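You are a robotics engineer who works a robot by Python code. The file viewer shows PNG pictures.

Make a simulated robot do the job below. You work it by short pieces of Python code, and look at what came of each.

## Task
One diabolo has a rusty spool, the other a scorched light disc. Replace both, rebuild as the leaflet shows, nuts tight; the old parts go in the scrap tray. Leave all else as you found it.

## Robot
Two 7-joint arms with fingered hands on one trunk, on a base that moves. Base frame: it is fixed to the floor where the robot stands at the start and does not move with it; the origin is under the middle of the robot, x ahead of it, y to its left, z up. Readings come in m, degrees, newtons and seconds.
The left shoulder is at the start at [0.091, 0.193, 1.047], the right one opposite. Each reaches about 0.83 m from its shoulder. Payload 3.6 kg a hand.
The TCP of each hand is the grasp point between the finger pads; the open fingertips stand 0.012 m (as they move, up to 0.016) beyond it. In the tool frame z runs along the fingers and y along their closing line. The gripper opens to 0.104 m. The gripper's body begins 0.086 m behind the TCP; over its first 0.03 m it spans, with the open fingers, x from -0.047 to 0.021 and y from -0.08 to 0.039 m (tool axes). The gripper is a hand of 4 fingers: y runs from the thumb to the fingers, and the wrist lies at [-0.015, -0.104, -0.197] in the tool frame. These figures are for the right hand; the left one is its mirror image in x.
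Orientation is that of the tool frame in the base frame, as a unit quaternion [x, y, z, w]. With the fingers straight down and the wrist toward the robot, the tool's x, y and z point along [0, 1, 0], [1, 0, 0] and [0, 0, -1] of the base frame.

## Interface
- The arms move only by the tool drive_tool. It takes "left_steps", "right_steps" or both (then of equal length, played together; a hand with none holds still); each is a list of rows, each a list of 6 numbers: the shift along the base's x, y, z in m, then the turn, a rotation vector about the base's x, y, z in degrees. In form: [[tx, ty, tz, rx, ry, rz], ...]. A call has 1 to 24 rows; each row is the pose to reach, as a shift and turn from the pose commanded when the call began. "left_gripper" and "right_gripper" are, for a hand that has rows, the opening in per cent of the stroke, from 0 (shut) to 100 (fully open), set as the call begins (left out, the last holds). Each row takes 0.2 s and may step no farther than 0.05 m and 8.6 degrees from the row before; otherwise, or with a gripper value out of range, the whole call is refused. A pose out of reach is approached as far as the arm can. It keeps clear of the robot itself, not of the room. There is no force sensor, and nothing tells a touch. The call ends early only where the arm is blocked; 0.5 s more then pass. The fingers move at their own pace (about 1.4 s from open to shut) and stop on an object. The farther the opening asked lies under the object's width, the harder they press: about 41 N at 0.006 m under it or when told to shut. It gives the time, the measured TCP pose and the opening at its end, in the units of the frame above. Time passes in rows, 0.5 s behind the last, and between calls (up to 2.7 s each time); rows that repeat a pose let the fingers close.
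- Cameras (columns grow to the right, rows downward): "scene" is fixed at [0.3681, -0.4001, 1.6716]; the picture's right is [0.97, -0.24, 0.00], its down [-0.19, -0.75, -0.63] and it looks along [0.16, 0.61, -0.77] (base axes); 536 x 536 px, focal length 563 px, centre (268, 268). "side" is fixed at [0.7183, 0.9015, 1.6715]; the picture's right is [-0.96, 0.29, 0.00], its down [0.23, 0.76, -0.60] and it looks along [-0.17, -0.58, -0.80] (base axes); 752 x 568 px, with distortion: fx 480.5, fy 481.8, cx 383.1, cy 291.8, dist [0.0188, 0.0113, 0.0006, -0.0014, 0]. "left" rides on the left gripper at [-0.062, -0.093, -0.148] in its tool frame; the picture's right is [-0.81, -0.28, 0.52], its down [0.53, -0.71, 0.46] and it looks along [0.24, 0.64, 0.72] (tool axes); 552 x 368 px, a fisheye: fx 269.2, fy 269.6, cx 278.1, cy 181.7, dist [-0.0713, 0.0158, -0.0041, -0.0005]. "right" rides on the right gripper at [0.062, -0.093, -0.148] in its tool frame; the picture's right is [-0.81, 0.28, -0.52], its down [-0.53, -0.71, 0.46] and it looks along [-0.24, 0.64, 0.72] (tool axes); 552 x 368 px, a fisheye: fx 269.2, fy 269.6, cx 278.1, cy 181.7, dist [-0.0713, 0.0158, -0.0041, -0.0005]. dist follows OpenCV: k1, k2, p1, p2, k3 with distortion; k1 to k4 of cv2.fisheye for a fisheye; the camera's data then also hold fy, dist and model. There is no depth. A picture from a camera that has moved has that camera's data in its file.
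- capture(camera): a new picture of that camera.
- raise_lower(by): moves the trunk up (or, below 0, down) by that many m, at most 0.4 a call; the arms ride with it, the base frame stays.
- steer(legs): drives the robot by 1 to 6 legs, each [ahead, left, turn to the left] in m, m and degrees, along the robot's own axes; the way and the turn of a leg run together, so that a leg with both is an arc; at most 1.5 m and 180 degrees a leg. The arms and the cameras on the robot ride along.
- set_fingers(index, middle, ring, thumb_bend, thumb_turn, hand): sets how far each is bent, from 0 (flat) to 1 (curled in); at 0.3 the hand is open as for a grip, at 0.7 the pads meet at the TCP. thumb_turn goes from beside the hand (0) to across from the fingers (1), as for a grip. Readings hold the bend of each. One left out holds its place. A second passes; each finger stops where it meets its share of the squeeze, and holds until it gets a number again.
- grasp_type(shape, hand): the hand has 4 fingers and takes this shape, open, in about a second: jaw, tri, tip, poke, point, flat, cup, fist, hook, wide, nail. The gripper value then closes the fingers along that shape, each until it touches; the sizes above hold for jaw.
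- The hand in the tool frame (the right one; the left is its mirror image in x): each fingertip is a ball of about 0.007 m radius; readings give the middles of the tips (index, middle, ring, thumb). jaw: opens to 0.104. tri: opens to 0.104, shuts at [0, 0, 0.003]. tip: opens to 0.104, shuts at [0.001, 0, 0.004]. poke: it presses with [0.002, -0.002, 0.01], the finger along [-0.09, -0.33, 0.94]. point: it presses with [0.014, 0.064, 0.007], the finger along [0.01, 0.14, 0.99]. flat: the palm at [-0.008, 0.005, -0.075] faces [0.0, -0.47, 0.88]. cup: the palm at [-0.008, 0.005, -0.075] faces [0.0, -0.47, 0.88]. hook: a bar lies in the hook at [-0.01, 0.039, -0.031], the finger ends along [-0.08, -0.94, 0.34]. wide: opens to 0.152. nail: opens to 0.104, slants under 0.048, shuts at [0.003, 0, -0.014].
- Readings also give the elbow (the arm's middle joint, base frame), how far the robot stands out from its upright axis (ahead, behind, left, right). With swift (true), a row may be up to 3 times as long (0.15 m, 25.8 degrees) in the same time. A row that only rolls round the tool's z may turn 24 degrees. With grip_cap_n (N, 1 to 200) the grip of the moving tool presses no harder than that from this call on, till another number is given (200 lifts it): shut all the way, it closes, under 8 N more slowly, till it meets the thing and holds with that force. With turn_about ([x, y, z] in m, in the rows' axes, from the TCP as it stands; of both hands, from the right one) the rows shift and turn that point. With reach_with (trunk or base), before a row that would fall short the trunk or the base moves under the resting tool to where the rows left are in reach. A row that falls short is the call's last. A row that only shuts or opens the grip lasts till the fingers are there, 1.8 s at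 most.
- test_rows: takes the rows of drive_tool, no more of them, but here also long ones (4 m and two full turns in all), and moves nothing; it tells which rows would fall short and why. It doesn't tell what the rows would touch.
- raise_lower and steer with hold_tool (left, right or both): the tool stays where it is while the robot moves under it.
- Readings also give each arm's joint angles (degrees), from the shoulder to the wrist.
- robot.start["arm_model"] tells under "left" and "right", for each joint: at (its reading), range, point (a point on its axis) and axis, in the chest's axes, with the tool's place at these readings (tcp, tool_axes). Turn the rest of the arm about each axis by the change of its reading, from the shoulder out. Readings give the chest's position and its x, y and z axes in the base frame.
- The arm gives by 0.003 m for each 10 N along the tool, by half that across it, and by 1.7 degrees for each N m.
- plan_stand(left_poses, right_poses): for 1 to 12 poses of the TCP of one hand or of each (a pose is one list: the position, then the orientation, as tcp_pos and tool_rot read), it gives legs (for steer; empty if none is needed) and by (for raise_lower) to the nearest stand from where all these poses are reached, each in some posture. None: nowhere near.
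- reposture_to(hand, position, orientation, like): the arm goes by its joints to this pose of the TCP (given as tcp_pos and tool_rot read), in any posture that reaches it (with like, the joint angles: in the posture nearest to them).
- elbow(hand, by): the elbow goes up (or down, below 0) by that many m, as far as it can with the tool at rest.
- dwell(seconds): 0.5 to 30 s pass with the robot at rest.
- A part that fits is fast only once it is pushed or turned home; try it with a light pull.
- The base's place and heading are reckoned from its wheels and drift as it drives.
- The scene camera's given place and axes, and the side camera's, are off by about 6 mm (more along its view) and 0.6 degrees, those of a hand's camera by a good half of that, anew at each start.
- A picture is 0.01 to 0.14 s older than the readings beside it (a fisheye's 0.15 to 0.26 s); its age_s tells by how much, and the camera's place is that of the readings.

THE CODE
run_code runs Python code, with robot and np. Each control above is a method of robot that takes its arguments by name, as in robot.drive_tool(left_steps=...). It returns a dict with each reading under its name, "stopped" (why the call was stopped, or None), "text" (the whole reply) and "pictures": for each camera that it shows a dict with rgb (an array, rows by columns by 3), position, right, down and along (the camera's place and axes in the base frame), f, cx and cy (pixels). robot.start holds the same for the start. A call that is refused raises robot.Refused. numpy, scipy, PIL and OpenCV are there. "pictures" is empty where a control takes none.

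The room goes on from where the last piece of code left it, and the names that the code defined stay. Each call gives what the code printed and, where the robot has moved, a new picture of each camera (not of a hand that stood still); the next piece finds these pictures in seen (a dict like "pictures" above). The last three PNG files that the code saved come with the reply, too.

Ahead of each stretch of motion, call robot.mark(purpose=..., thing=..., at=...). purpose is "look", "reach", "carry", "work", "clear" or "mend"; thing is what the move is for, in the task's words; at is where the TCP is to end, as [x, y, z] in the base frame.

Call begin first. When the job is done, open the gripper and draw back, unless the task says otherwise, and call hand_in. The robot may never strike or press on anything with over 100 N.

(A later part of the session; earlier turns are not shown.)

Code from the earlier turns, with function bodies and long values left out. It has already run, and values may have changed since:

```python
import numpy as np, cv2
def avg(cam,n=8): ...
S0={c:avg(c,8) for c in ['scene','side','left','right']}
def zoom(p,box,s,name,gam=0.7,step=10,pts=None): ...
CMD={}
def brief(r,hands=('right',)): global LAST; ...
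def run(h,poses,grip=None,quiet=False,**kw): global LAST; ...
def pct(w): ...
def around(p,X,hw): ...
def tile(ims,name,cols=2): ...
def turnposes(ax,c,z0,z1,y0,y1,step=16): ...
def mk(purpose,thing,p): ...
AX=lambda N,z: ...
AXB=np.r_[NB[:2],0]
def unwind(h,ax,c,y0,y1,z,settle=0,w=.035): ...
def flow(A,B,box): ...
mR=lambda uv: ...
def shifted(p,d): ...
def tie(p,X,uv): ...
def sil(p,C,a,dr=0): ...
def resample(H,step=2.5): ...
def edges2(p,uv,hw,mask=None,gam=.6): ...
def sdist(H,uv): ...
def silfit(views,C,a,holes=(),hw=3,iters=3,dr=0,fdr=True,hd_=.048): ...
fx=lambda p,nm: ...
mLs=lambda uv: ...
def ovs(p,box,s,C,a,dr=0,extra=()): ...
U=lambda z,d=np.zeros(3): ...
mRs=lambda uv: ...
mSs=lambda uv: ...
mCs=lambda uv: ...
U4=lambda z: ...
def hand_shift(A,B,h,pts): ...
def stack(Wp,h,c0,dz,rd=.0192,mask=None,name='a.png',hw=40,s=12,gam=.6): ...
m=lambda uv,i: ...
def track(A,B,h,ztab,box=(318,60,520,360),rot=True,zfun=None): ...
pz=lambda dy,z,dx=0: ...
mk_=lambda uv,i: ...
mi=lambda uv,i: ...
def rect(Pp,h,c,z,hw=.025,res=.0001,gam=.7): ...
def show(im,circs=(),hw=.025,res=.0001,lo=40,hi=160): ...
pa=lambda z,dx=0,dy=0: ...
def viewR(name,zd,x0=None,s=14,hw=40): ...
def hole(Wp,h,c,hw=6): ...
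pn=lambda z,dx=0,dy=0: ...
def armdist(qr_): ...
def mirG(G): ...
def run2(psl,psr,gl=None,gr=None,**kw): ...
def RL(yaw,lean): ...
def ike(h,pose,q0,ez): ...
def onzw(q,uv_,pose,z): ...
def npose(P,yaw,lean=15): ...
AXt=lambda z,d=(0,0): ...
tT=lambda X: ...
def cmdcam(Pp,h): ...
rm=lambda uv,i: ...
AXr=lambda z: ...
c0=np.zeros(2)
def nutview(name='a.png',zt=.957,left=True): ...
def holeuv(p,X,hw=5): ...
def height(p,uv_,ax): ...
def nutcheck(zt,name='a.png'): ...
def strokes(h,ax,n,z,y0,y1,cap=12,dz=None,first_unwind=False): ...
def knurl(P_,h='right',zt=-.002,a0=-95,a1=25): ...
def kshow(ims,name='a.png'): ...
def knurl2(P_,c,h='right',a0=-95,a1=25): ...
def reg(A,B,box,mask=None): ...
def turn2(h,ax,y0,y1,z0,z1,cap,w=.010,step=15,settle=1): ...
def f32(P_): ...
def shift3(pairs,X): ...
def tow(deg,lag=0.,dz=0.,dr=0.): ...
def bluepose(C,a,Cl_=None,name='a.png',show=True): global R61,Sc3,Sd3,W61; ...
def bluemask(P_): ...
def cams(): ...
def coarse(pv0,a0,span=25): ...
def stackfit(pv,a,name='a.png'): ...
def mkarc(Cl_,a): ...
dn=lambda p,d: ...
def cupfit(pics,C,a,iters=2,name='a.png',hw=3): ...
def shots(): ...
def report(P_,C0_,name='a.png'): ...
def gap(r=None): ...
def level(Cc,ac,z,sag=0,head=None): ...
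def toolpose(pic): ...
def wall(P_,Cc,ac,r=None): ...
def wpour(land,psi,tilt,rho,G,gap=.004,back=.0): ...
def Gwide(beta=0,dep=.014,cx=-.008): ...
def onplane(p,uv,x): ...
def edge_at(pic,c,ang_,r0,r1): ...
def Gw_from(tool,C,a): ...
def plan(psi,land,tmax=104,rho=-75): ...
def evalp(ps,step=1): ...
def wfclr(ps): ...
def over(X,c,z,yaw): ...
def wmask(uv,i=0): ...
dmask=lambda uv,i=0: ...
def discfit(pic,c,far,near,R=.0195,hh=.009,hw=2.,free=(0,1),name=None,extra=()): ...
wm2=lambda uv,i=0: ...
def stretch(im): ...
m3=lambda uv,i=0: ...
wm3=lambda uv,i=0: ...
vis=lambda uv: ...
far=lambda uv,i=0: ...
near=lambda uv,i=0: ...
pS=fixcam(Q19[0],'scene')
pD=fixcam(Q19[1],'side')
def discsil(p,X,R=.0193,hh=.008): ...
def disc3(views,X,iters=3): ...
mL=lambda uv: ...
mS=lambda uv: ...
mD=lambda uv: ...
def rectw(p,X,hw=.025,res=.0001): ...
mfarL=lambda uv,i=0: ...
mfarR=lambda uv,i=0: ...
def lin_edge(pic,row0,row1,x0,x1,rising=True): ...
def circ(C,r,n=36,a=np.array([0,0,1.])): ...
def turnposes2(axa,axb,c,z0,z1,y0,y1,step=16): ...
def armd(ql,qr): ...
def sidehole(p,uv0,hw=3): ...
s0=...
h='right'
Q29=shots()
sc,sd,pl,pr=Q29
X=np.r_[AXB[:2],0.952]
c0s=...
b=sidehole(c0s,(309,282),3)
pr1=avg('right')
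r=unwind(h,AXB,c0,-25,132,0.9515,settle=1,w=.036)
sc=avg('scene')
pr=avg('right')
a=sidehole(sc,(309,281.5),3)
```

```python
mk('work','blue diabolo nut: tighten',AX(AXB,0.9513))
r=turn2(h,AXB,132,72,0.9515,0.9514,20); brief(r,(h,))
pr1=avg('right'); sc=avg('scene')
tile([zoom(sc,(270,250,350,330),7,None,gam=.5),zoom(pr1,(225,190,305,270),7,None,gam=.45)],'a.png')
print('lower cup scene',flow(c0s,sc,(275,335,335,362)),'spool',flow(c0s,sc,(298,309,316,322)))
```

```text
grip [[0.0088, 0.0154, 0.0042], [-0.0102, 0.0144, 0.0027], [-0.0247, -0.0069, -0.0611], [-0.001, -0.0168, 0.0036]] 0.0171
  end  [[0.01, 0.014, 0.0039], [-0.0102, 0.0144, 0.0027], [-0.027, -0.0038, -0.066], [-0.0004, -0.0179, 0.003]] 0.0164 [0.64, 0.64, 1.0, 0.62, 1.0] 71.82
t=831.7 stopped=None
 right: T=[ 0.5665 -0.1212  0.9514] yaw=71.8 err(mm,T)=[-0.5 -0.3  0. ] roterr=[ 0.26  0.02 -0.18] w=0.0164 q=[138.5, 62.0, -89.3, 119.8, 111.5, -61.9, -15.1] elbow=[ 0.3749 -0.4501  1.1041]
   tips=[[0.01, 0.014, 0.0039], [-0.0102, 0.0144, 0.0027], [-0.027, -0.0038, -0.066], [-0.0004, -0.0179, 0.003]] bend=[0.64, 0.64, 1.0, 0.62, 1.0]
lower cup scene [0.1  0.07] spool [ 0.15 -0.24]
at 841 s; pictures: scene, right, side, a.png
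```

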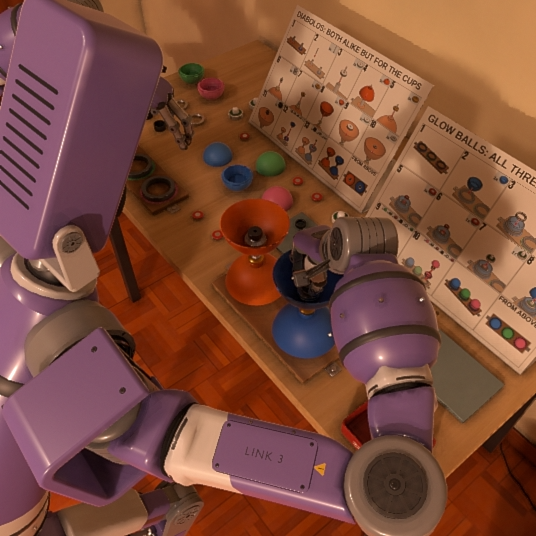

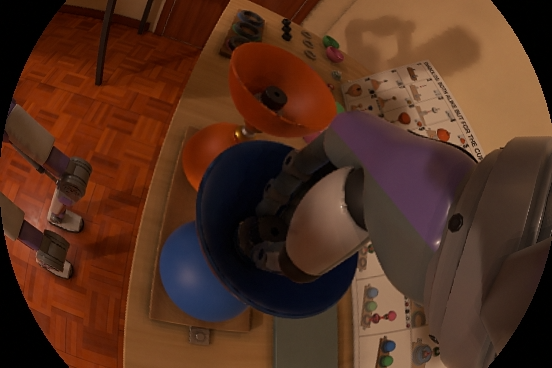

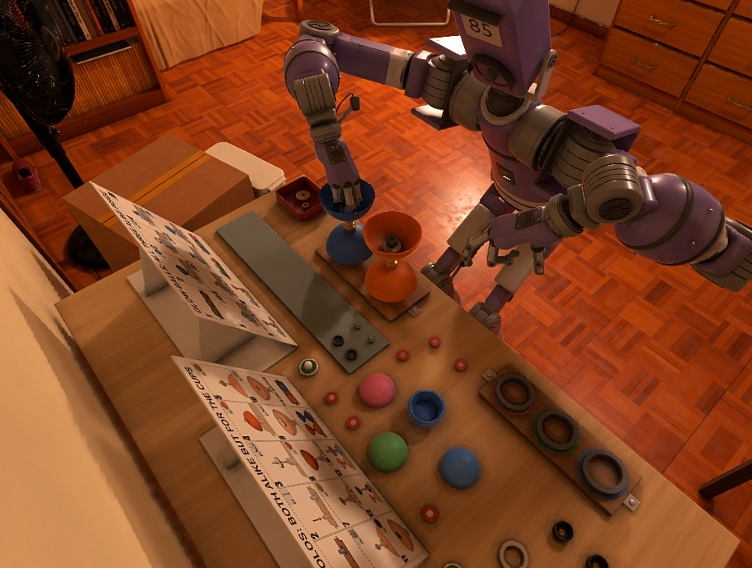

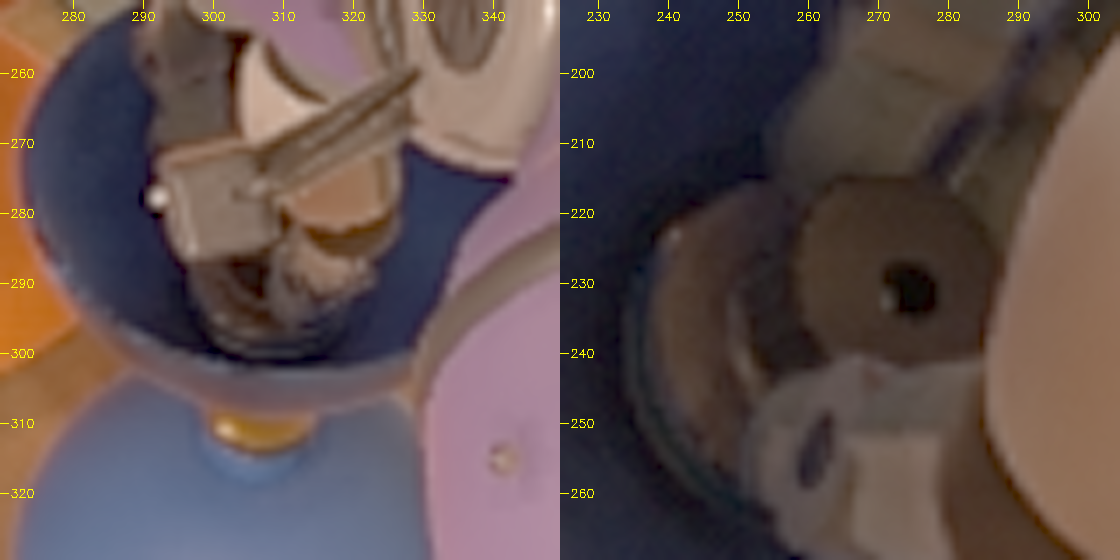

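```python
def seg(y0,y1,z,cap=20):
    ps=turnposes(AXB,c0,z,z,y0,y1,15); ps+=[ps[-1]]
    r=run(h,ps,grip_cap_n=cap,quiet=True); brief(r,(h,)); return r
r=seg(72,22,0.9514)
pr2=avg('right'); sd=avg('side')
tile([zoom(pr1,(225,190,305,270),7,None,gam=.45),zoom(pr2,(225,190,305,270),7,None,gam=.45),zoom(sd,(315,170,380,250),7,None,gam=.5)],'a.png')
print('side lower',flow(s0,sd,(322,250,362,268)),'spool',flow(s0,sd,(341,222,357,234)),'rim',flow(s0,sd,(335,213,360,222)))
```

```text
t=844.5 stopped=None
 right: T=[ 0.567  -0.1224  0.9529] yaw=21.9 err(mm,T)=[ 0.1 -1.5  1.5] roterr=[ 0.08 -0.24 -0.14] w=0.0162 q=[145.9, 59.9, -93.7, 136.1, 76.8, -71.4, 58.6] elbow=[ 0.3773 -0.4443  1.1277]
   tips=[[0.0089, 0.0141, 0.0043], [-0.0087, 0.0155, 0.003], [-0.027, -0.0038, -0.066], [-0.0015, -0.017, 0.0031]] bend=[0.64, 0.64, 1.0, 0.62, 1.0]
side lower [0.09 0.08] spool [0.26 0.02] rim [-0.13 -0.23]
at 854 s; pictures: scene, right, side, a.png
```

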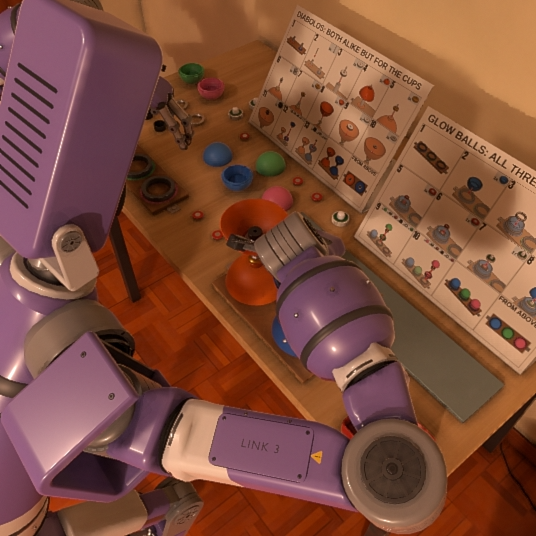

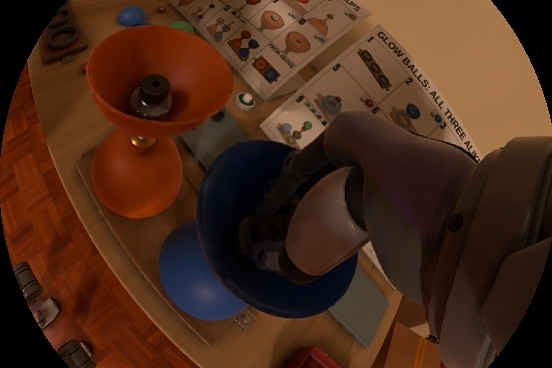

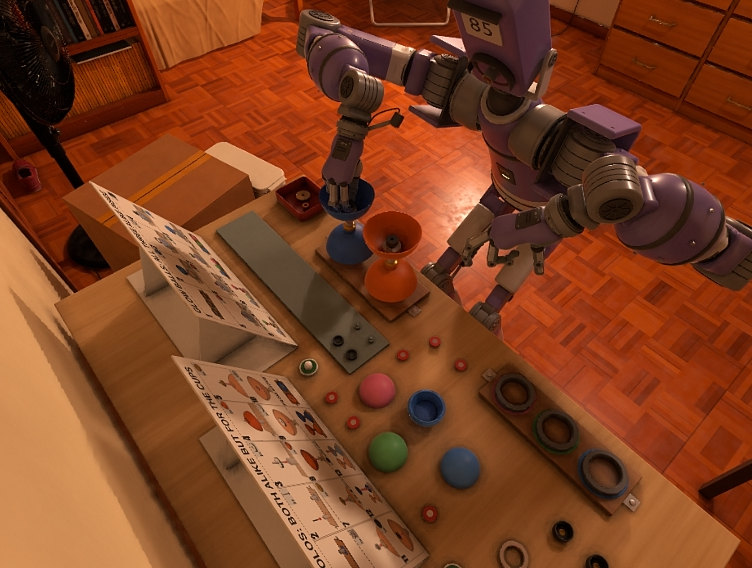

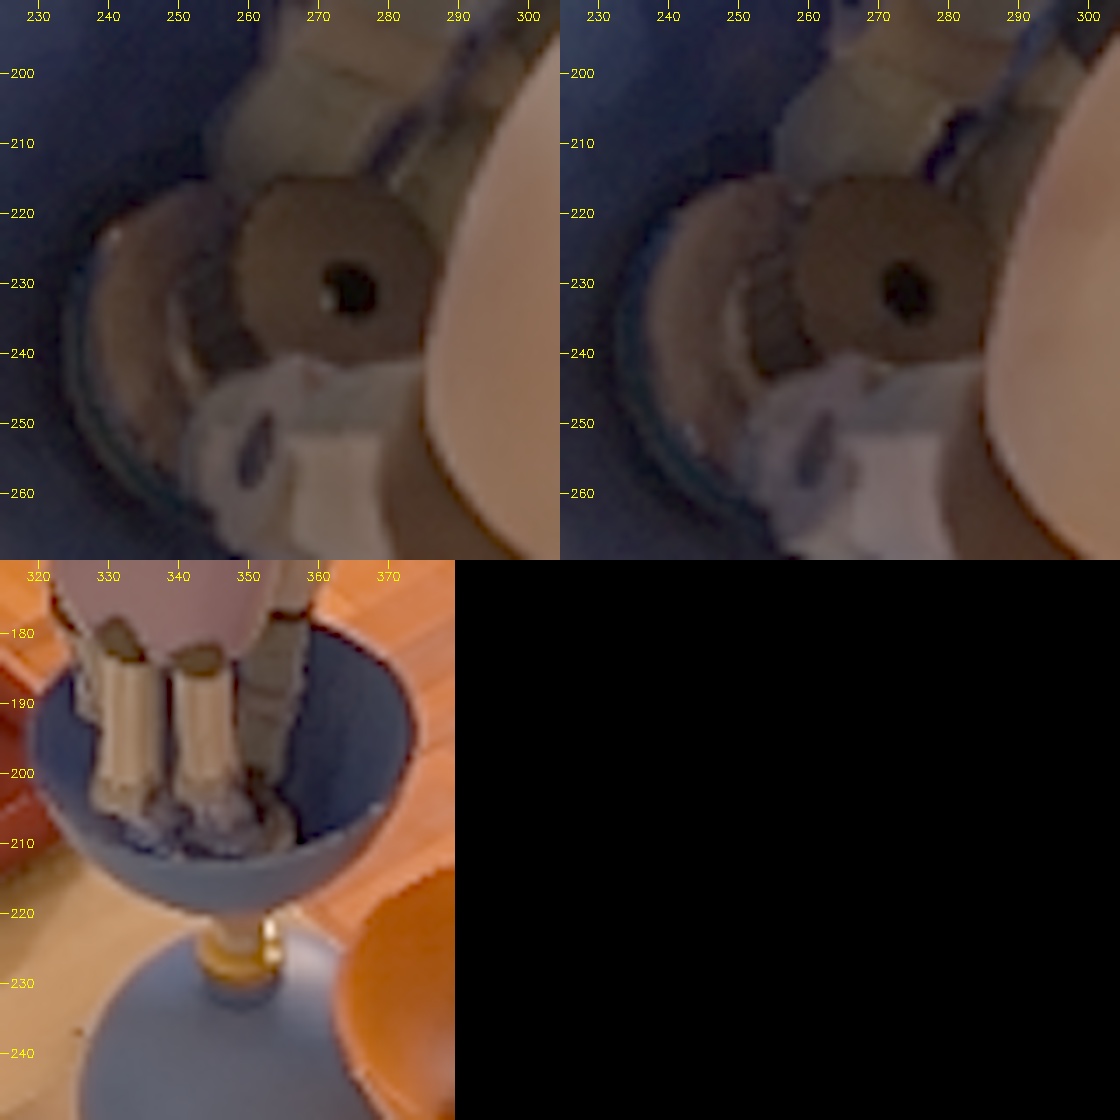

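```python
r=seg(22,-25,0.9513)
pr3=avg('right'); sd=avg('side')
tile([zoom(pr2,(225,190,305,270),7,None,gam=.45),zoom(pr3,(225,190,305,270),7,None,gam=.45),zoom(sd,(315,170,380,250),7,None,gam=.5)],'a.png')
print('side lower',flow(s0,sd,(322,250,362,268)),'spool',flow(s0,sd,(341,222,357,234)),'rim',flow(s0,sd,(335,213,360,222)))
uv=sidehole(sd,(347,201.5),2); print(uv,height(pD,uv,AXB))
```

```text
t=857.6 stopped=None
 right: T=[ 0.5676 -0.1226  0.9519] yaw=-24.9 err(mm,T)=[ 0.7 -1.7  0.6] roterr=[-0.03 -0.25  0.08] w=0.0156 q=[150.7, 41.8, -97.5, 134.1, 77.0, -99.6, 113.3] elbow=[ 0.4387 -0.3786  1.1697]
   tips=[[0.0089, 0.0141, 0.0043], [-0.009, 0.0161, 0.0036], [-0.027, -0.0038, -0.066], [-0.002, -0.0162, 0.0023]] bend=[0.64, 0.63, 1.0, 0.62, 1.0]
side lower [0.1 0.1] spool [0.18 0.11] rim [0.08 0.04]
[347.1421 201.6665] (np.float64(0.9528), 0.3)
at 867 s; pictures: scene, right, side, a.png
```

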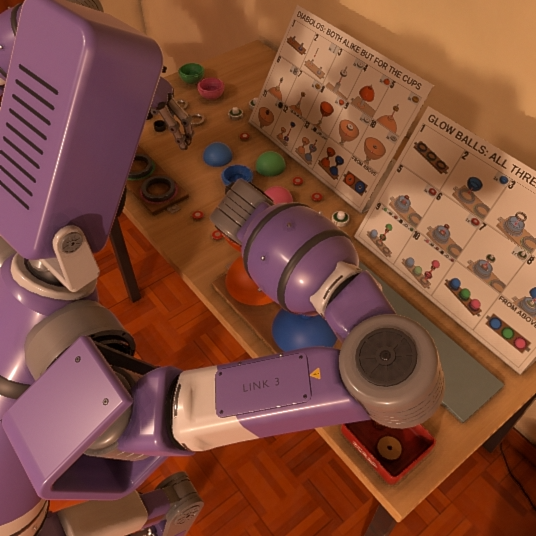

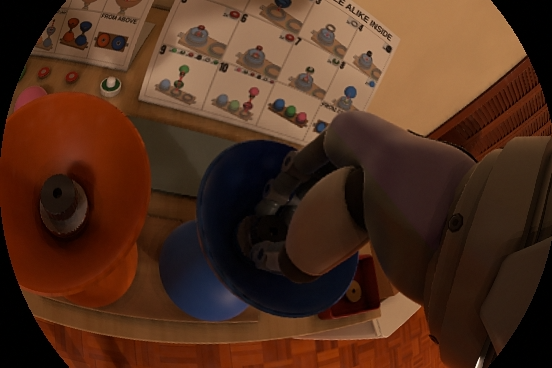

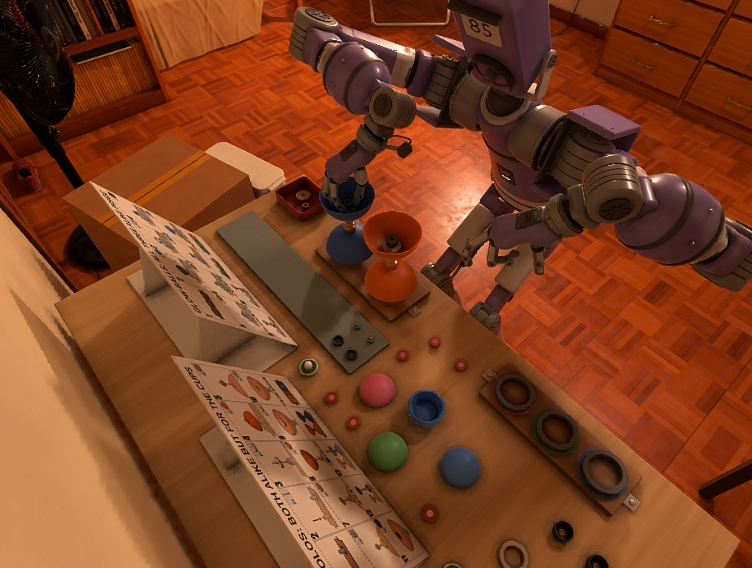

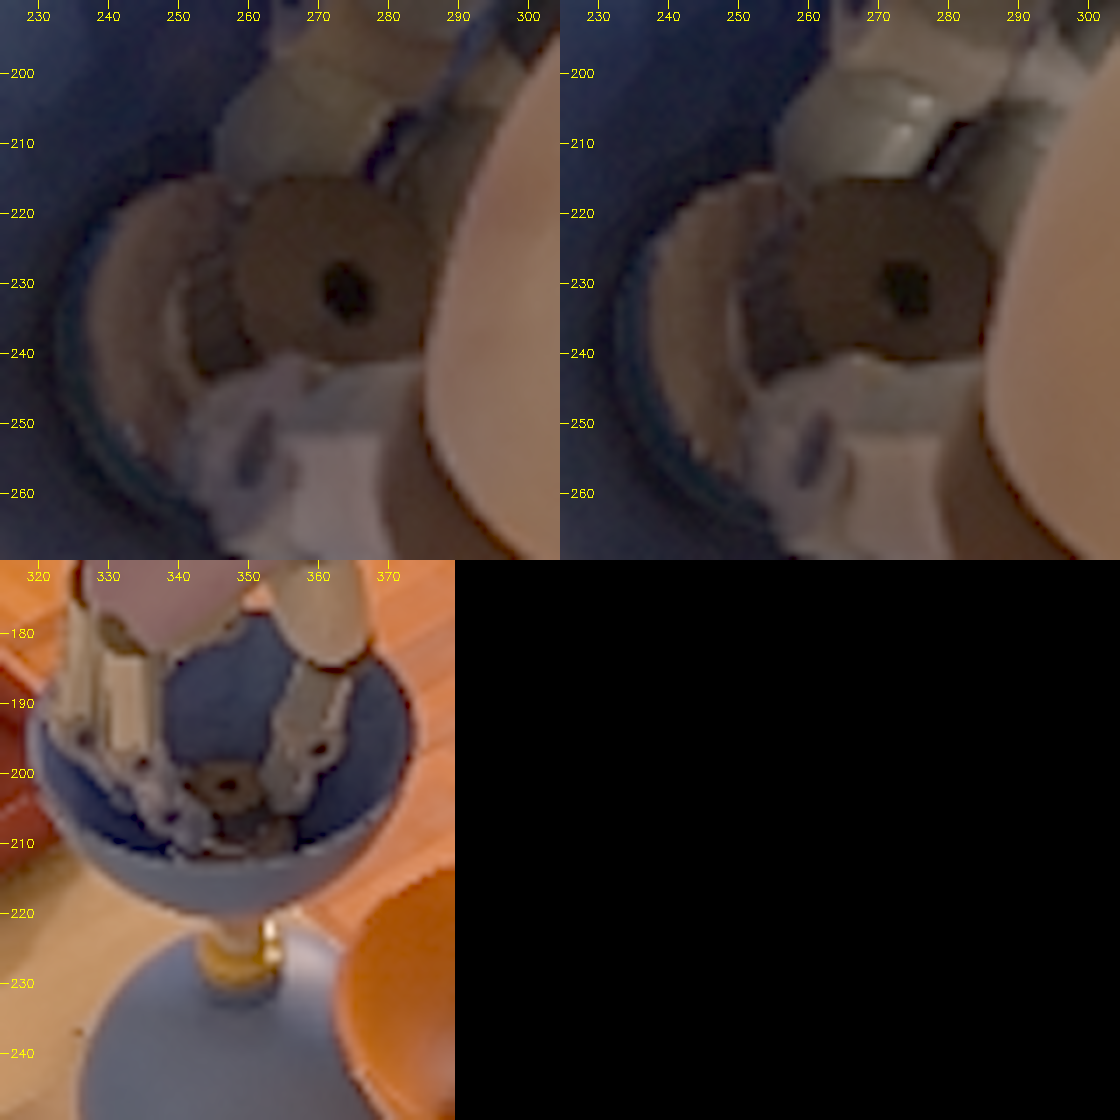

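```python
mk('work','blue diabolo nut: tighten',AX(AXB,0.9513))
r=unwind(h,AXB,c0,-25,85,0.9513,settle=1,w=.036)
r=run(h,[tuple(CMD[h])],grip=pct(.010),grip_cap_n=20,quiet=True); print(r['right_fingertips'],r['right_gripper_width'])
pr4=avg('right')
r=seg(85,45,0.9513)
pr5=avg('right'); sd=avg('side')
tile([zoom(pr4,(225,190,305,270),7,None,gam=.45),zoom(pr5,(225,190,305,270),7,None,gam=.45),zoom(sd,(315,170,380,250),7,None,gam=.5)],'a.png')
print('side lower',flow(s0,sd,(322,250,362,268)),'spool',flow(s0,sd,(341,222,357,234)),'rim',flow(s0,sd,(335,213,360,222)))
```

```text
[[0.0097, 0.0159, 0.0031], [-0.0088, 0.0166, 0.0029], [-0.0254, -0.0076, -0.0598], [-0.0001, -0.0162, 0.0011]] 0.0208
t=879.0 stopped=None
 right: T=[ 0.5667 -0.1214  0.9526] yaw=45.1 err(mm,T)=[-0.2 -0.5  1.3] roterr=[0.07 0.09 0.12] w=0.019 q=[145.0, 63.4, -94.1, 129.7, 91.5, -60.7, 24.4] elbow=[ 0.3657 -0.4557  1.1147]
   tips=[[0.0078, 0.015, 0.0047], [-0.0088, 0.0166, 0.0029], [-0.0255, -0.0038, -0.0652], [-0.001, -0.0161, 0.0024]] bend=[0.64, 0.63, 1.0, 0.62, 1.0]
side lower [0.11 0.1 ] spool [0.14 0.15] rim [-0.75  0.04]
at 889 s; pictures: scene, right, side, a.png
```

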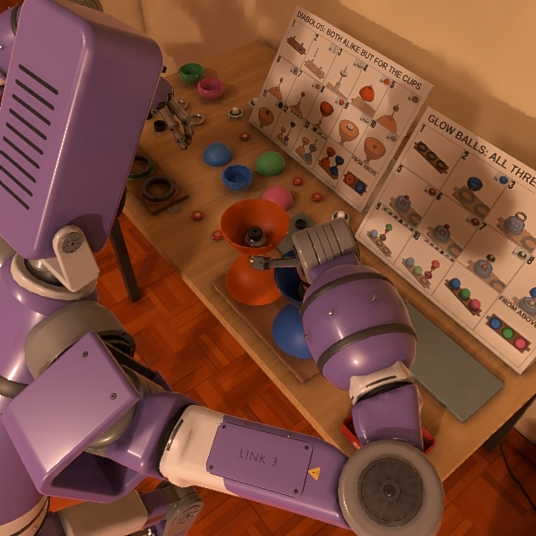

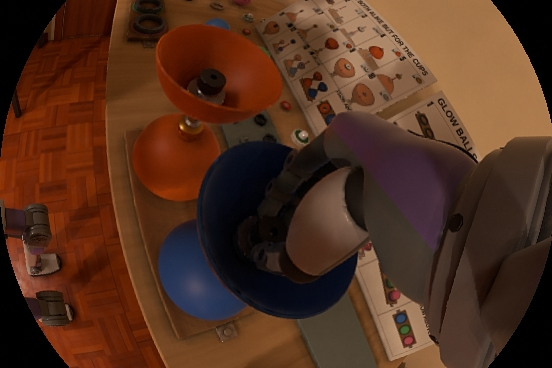

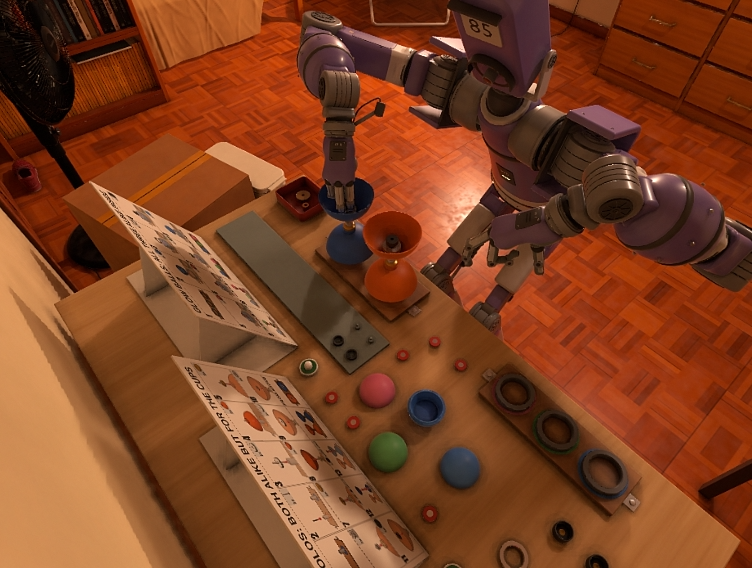

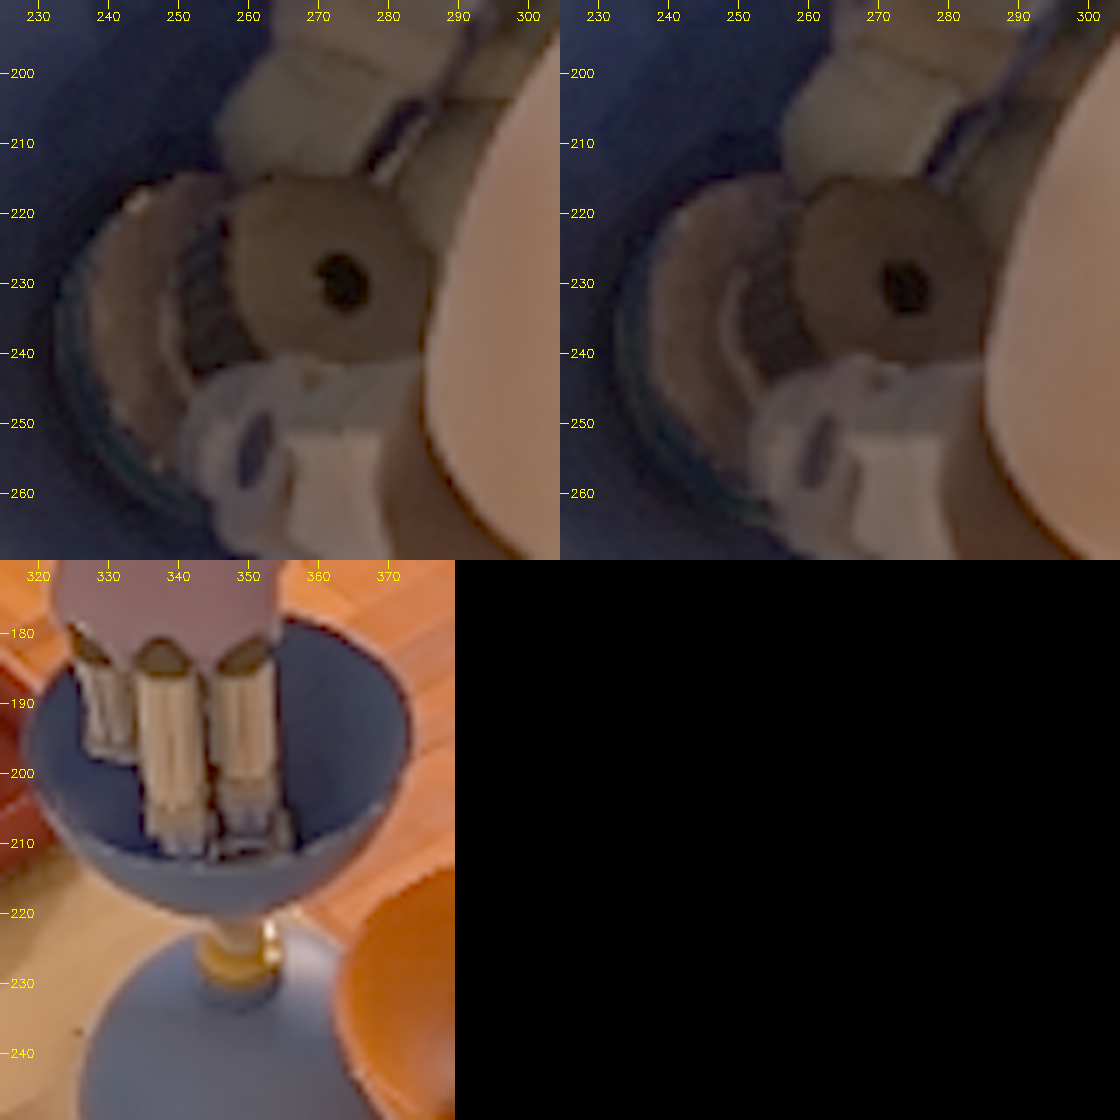

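```python
r=seg(45,5,0.9512)
pr6=avg('right'); sd=avg('side')
tile([zoom(pr5,(225,190,305,270),7,None,gam=.45),zoom(pr6,(225,190,305,270),7,None,gam=.45),zoom(sd,(315,170,380,250),7,None,gam=.5),zoom(s0,(315,170,380,250),7,None,gam=.5)],'a.png')
print('side lower',flow(s0,sd,(322,250,362,268)),'spool',flow(s0,sd,(341,222,357,234)),'rim',flow(s0,sd,(335,213,360,222)),flow(s0,sd,(366,185,380,208)))
```

```text
t=891.9 stopped=None
 right: T=[ 0.5677 -0.1219  0.953 ] yaw=5.1 err(mm,T)=[ 0.8 -1.   1.8] roterr=[-0.06 -0.32  0.14] w=0.0186 q=[150.4, 54.2, -96.7, 137.6, 73.8, -81.1, 80.2] elbow=[ 0.3964 -0.429   1.1461]
   tips=[[0.0083, 0.0119, 0.0015], [-0.0075, 0.0165, 0.0041], [-0.0255, -0.0038, -0.0652], [-0.001, -0.0161, 0.0024]] bend=[0.68, 0.62, 1.0, 0.62, 1.0]
side lower [0.09 0.03] spool [0.12 0.04] rim [-1.65 -1.22] [-1.01 -0.84]
at 901 s; pictures: scene, right, side, a.png
```

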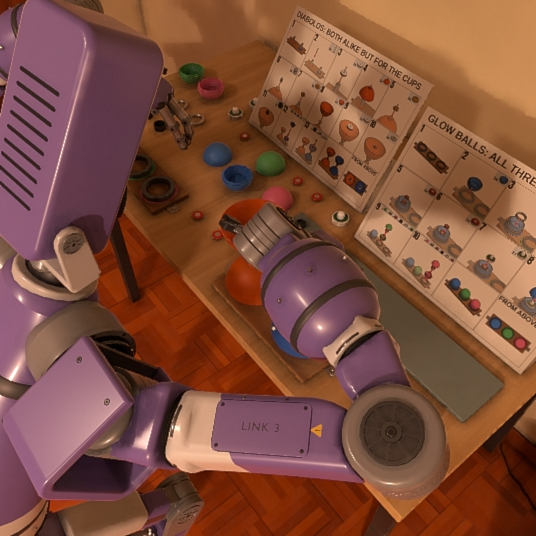

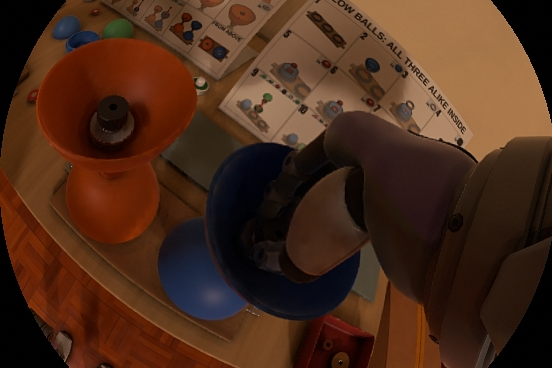

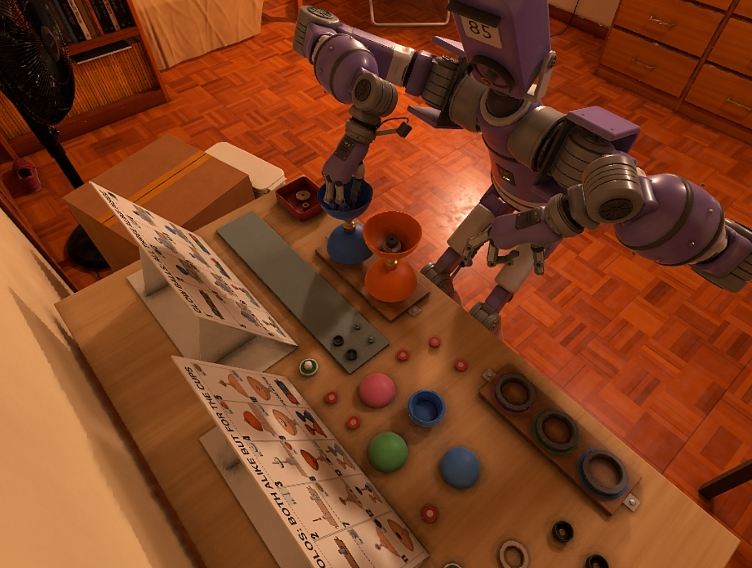

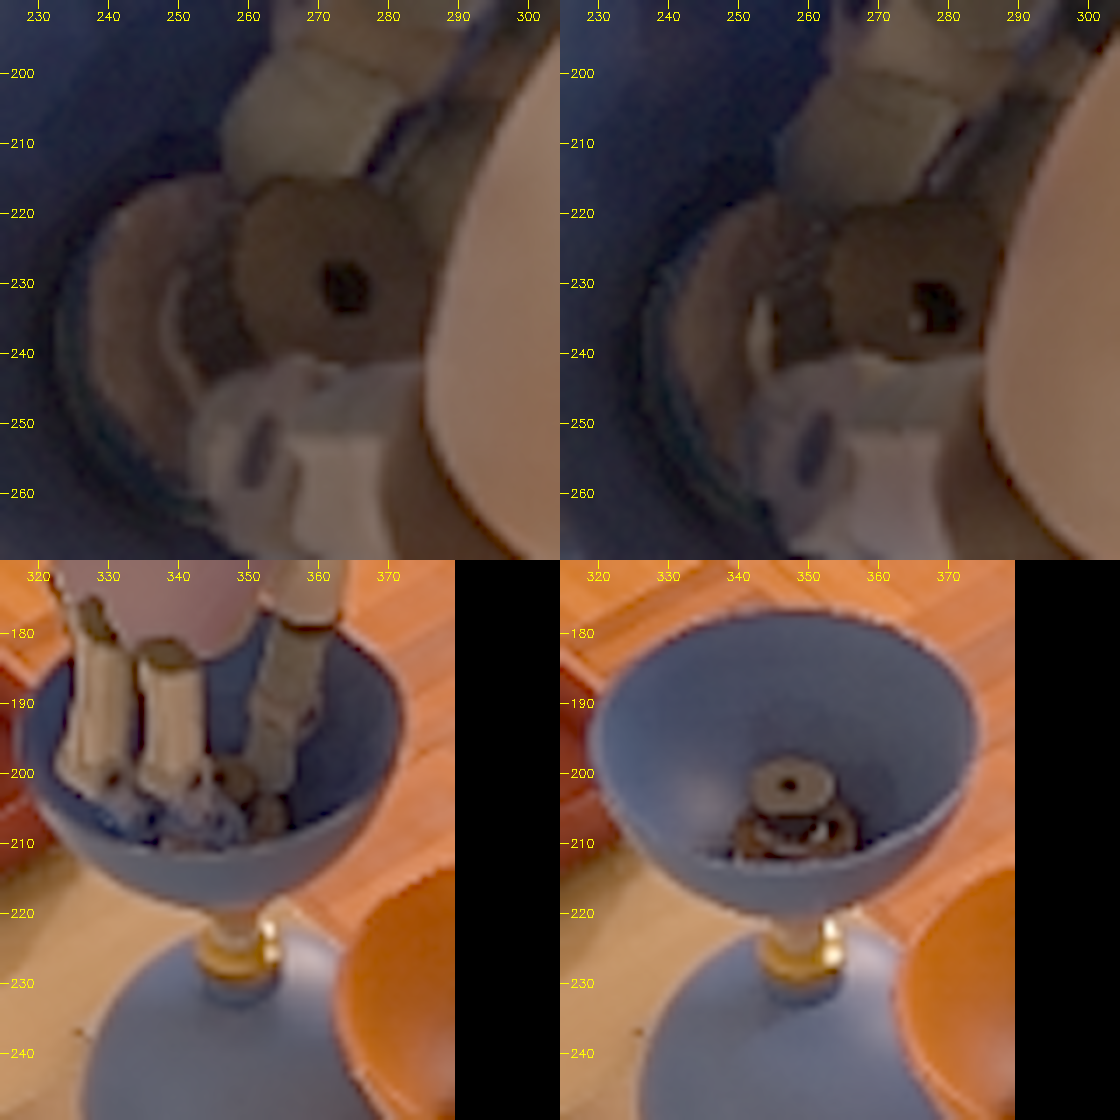

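```python
sd_g=sd; pr_g=pr6
r=unwind(h,AXB,c0,5,60,0.9513,settle=1,w=.036); brief(r,(h,))
sd=avg('side'); pr7=avg('right'); sc=avg('scene')
tile([zoom(pr7,(225,190,305,270),7,None,gam=.45),zoom(sc,(270,250,350,330),7,None,gam=.5),zoom(sd,(315,170,380,250),7,None,gam=.5),zoom(s0,(315,170,380,250),7,None,gam=.5)],'a.png')
print('side lower',flow(s0,sd,(322,250,362,268)),'spool',flow(s0,sd,(341,222,357,234)),'rim',flow(s0,sd,(335,213,360,222)),flow(s0,sd,(366,185,380,208)))
```

```text
t=905.6 stopped=None
 right: T=[ 0.567  -0.1201  0.9514] yaw=59.9 err(mm,T)=[0.  0.8 0.1] roterr=[ 0.1  -0.05 -0.1 ] w=0.0362 q=[140.9, 63.5, -91.3, 125.0, 102.1, -59.5, 2.3] elbow=[ 0.3664 -0.4599  1.1079]
   tips=[[0.0092, 0.0249, 0.0038], [-0.0093, 0.0247, 0.0039], [-0.0258, -0.007, -0.0554], [0.0001, -0.026, 0.0032]] bend=[0.56, 0.57, 0.95, 0.56, 1.0]
side lower [0.1 0.1] spool [0.73 0.13] rim [0.12 0.04] [0.12 0.03]
at 919 s; pictures: scene, right, side, a.png
```

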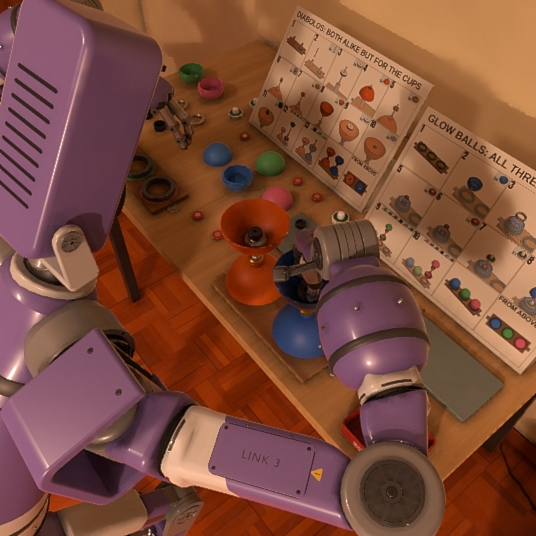

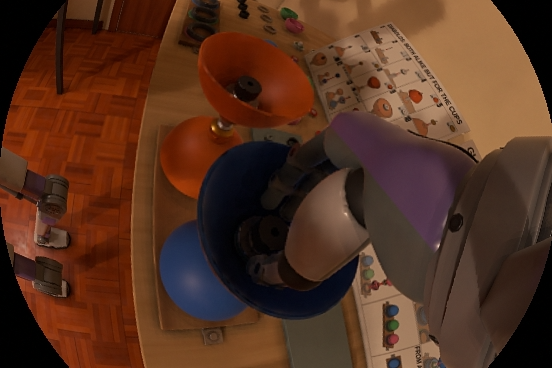

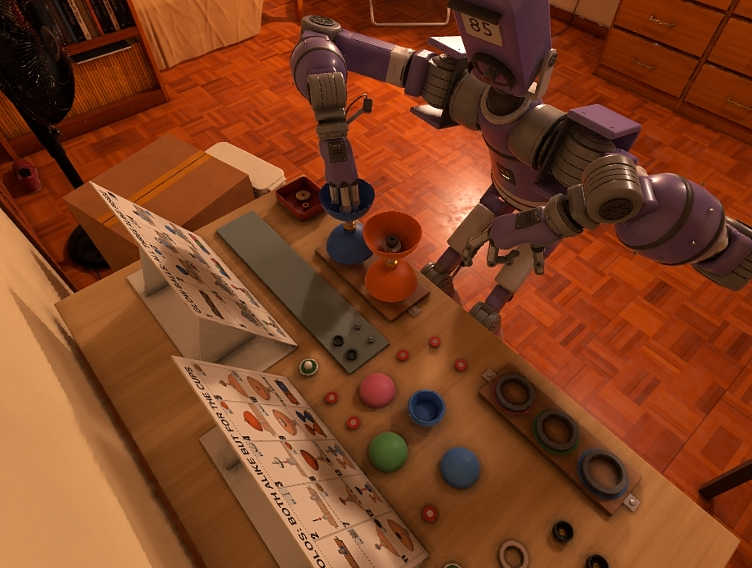

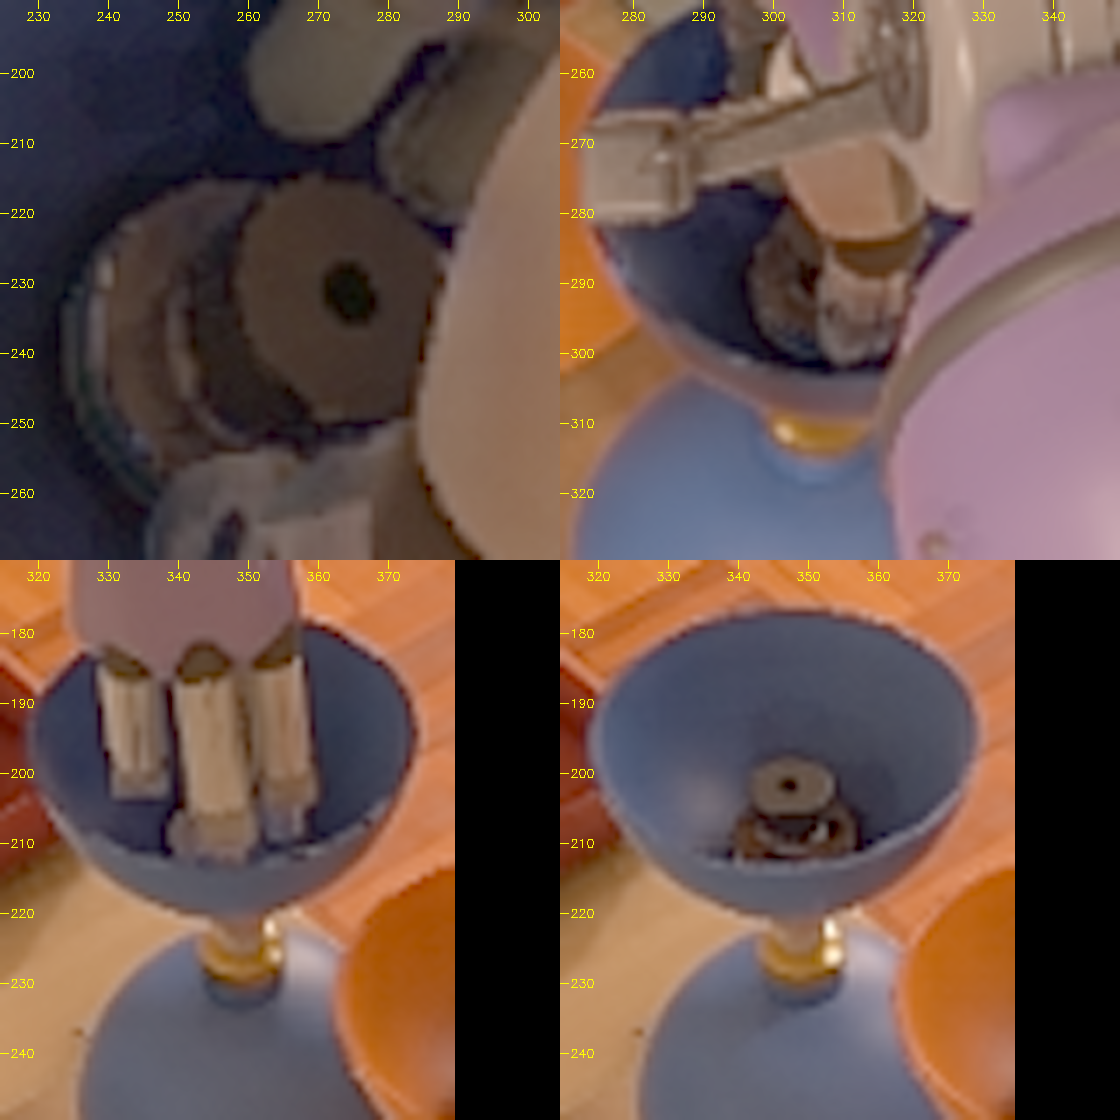

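```python
mk('work','blue diabolo nut: tighten',AX(AXB,0.9513))
r=run(h,[tuple(CMD[h])],grip=pct(.010),grip_cap_n=22,quiet=True); print(r['right_fingertips'],r['right_gripper_width'])
pr8=avg('right')
r=seg(60,25,0.9512,cap=22)
pr9=avg('right'); sd=avg('side')
tile([zoom(pr8,(225,190,305,270),7,None,gam=.45),zoom(pr9,(225,190,305,270),7,None,gam=.45),zoom(sd,(315,170,380,250),7,None,gam=.5)],'a.png')
print(sidehole(pr8,(274,231),4),sidehole(pr9,(275,231),4))
print('side lower',flow(s0,sd,(322,250,362,268)),'spool',flow(s0,sd,(341,222,357,234)),'rim',flow(s0,sd,(335,213,360,222)),flow(s0,sd,(366,185,380,208)))
```

```text
[[0.0106, 0.0142, 0.0033], [-0.0097, 0.0149, 0.0048], [-0.0249, -0.0078, -0.0609], [0.0003, -0.0178, 0.0038]] 0.0151
t=928.0 stopped=None
 right: T=[ 0.5671 -0.1203  0.9512] yaw=25.4 err(mm,T)=[0.2 0.6 0. ] roterr=[-0.16 -0.16  0.41] w=0.0141 q=[148.0, 60.5, -96.4, 135.5, 78.6, -68.1, 54.2] elbow=[ 0.3732 -0.4489  1.1312]
   tips=[[0.0083, 0.0124, 0.0037], [-0.0075, 0.0167, 0.0045], [-0.0243, -0.0052, -0.0649], [-0.0053, -0.0164, 0.0022]] bend=[0.66, 0.63, 1.0, 0.62, 1.0]
[275.6259 230.7681] [269.1981 224.4143]
side lower [-0.89 -0.91] spool [-0.97 -1.88] rim [-5.38 -4.03] [-7.4  -4.93]
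at 938 s; pictures: scene, right, side, a.png
```

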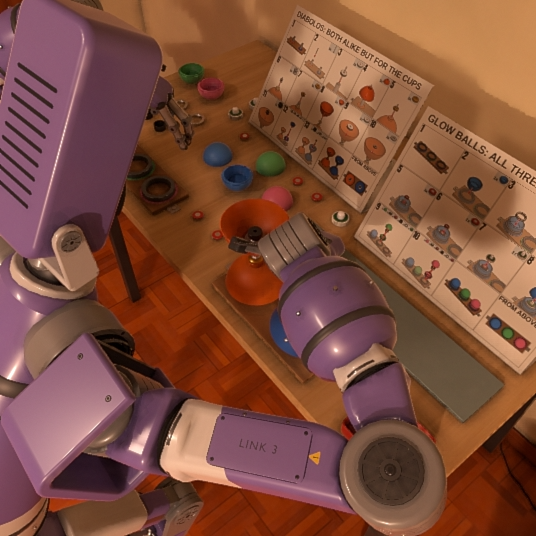

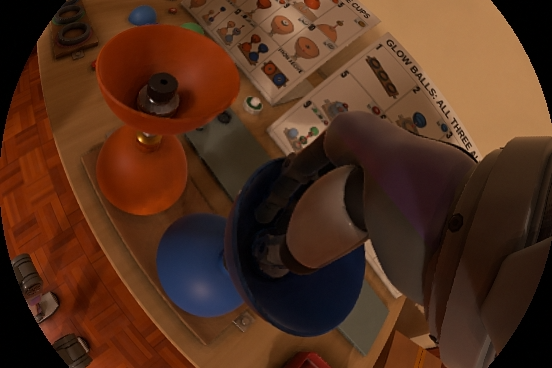

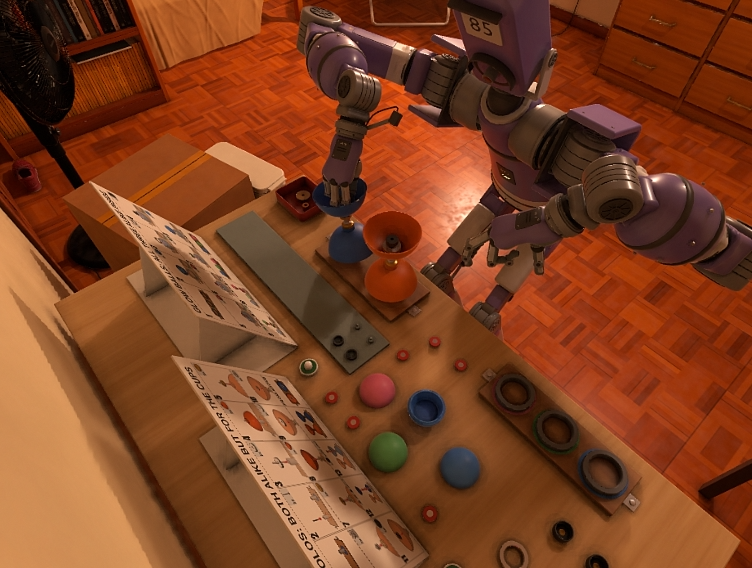

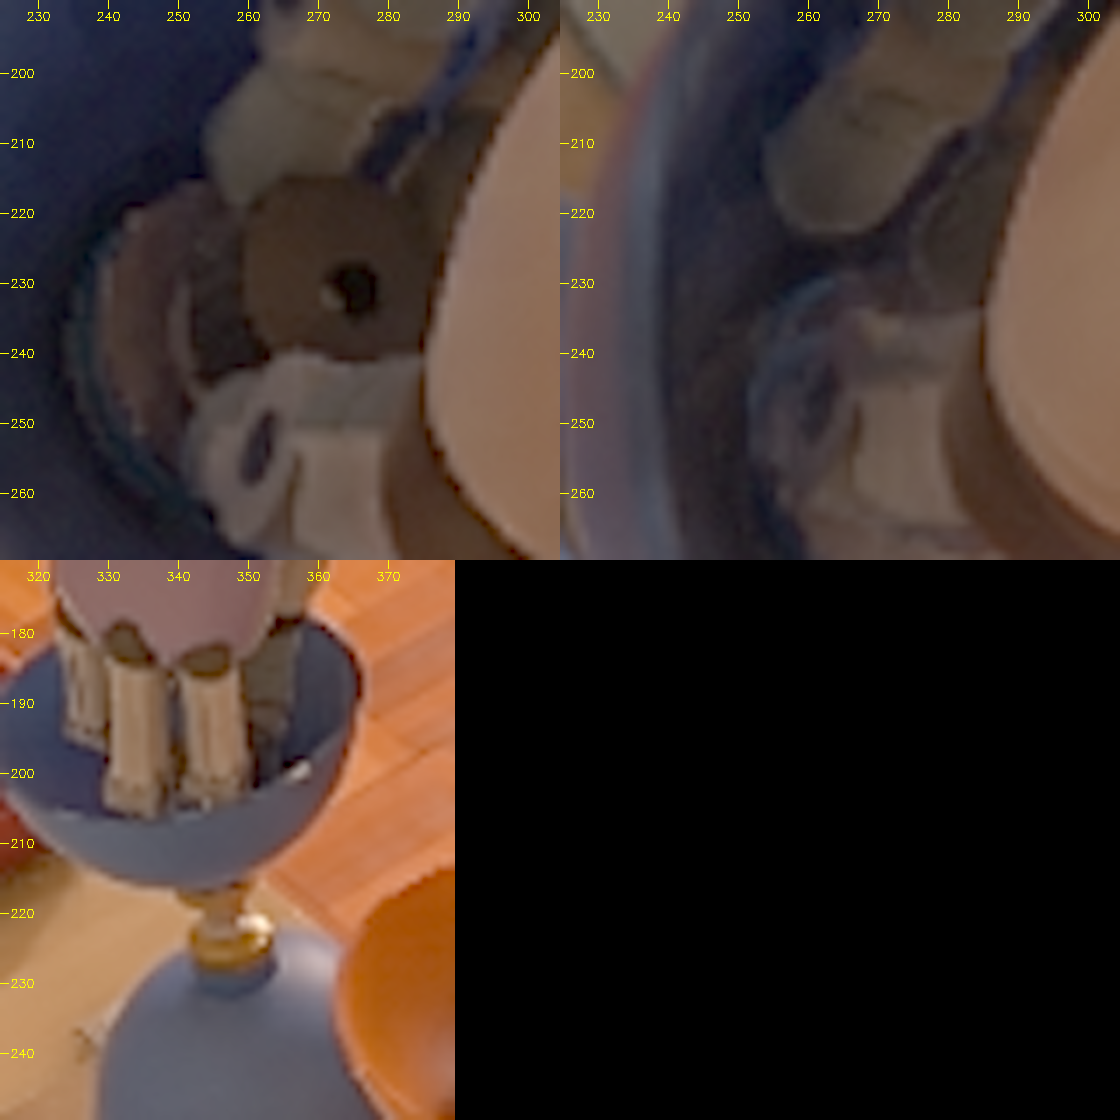

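```python
mk('clear','blue diabolo nut: let go',CMD[h][0])
r=run(h,[tuple(CMD[h])]*2,grip=pct(.038),grip_cap_n=12)
sd=avg('side'); pr10=avg('right')
tile([zoom(pr10,(225,190,305,270),7,None,gam=.45),zoom(sd,(315,170,380,270),6,None,gam=.5)],'a.png')
print(sidehole(pr10,(274,231),4))
print('side lower',flow(s0,sd,(322,250,362,268)),'spool',flow(s0,sd,(341,222,357,234)),'rim',flow(s0,sd,(335,213,360,222)),flow(s0,sd,(366,185,380,208)))
```

```text
t=940.0 stopped=None
 right: T=[ 0.5663 -0.1216  0.9527] yaw=24.9 err(mm,T)=[-0.6 -0.7  1.5] roterr=[-0.08 -0.08 -0.1 ] w=0.0346 q=[148.1, 60.3, -96.4, 135.5, 78.5, -68.5, 54.8] elbow=[ 0.3764 -0.4487  1.1328]
   tips=[[0.009, 0.0265, 0.0046], [-0.0095, 0.0256, 0.0044], [-0.0254, -0.0074, -0.0547], [-0.0001, -0.0257, 0.0027]] bend=[0.55, 0.55, 0.95, 0.57, 1.0]
[273.5915 230.4507]
side lower [0.11 0.09] spool [0.9  0.11] rim [0.06 0.1 ] [0.22 0.01]
at 950 s; pictures: scene, right, side, a.png
```

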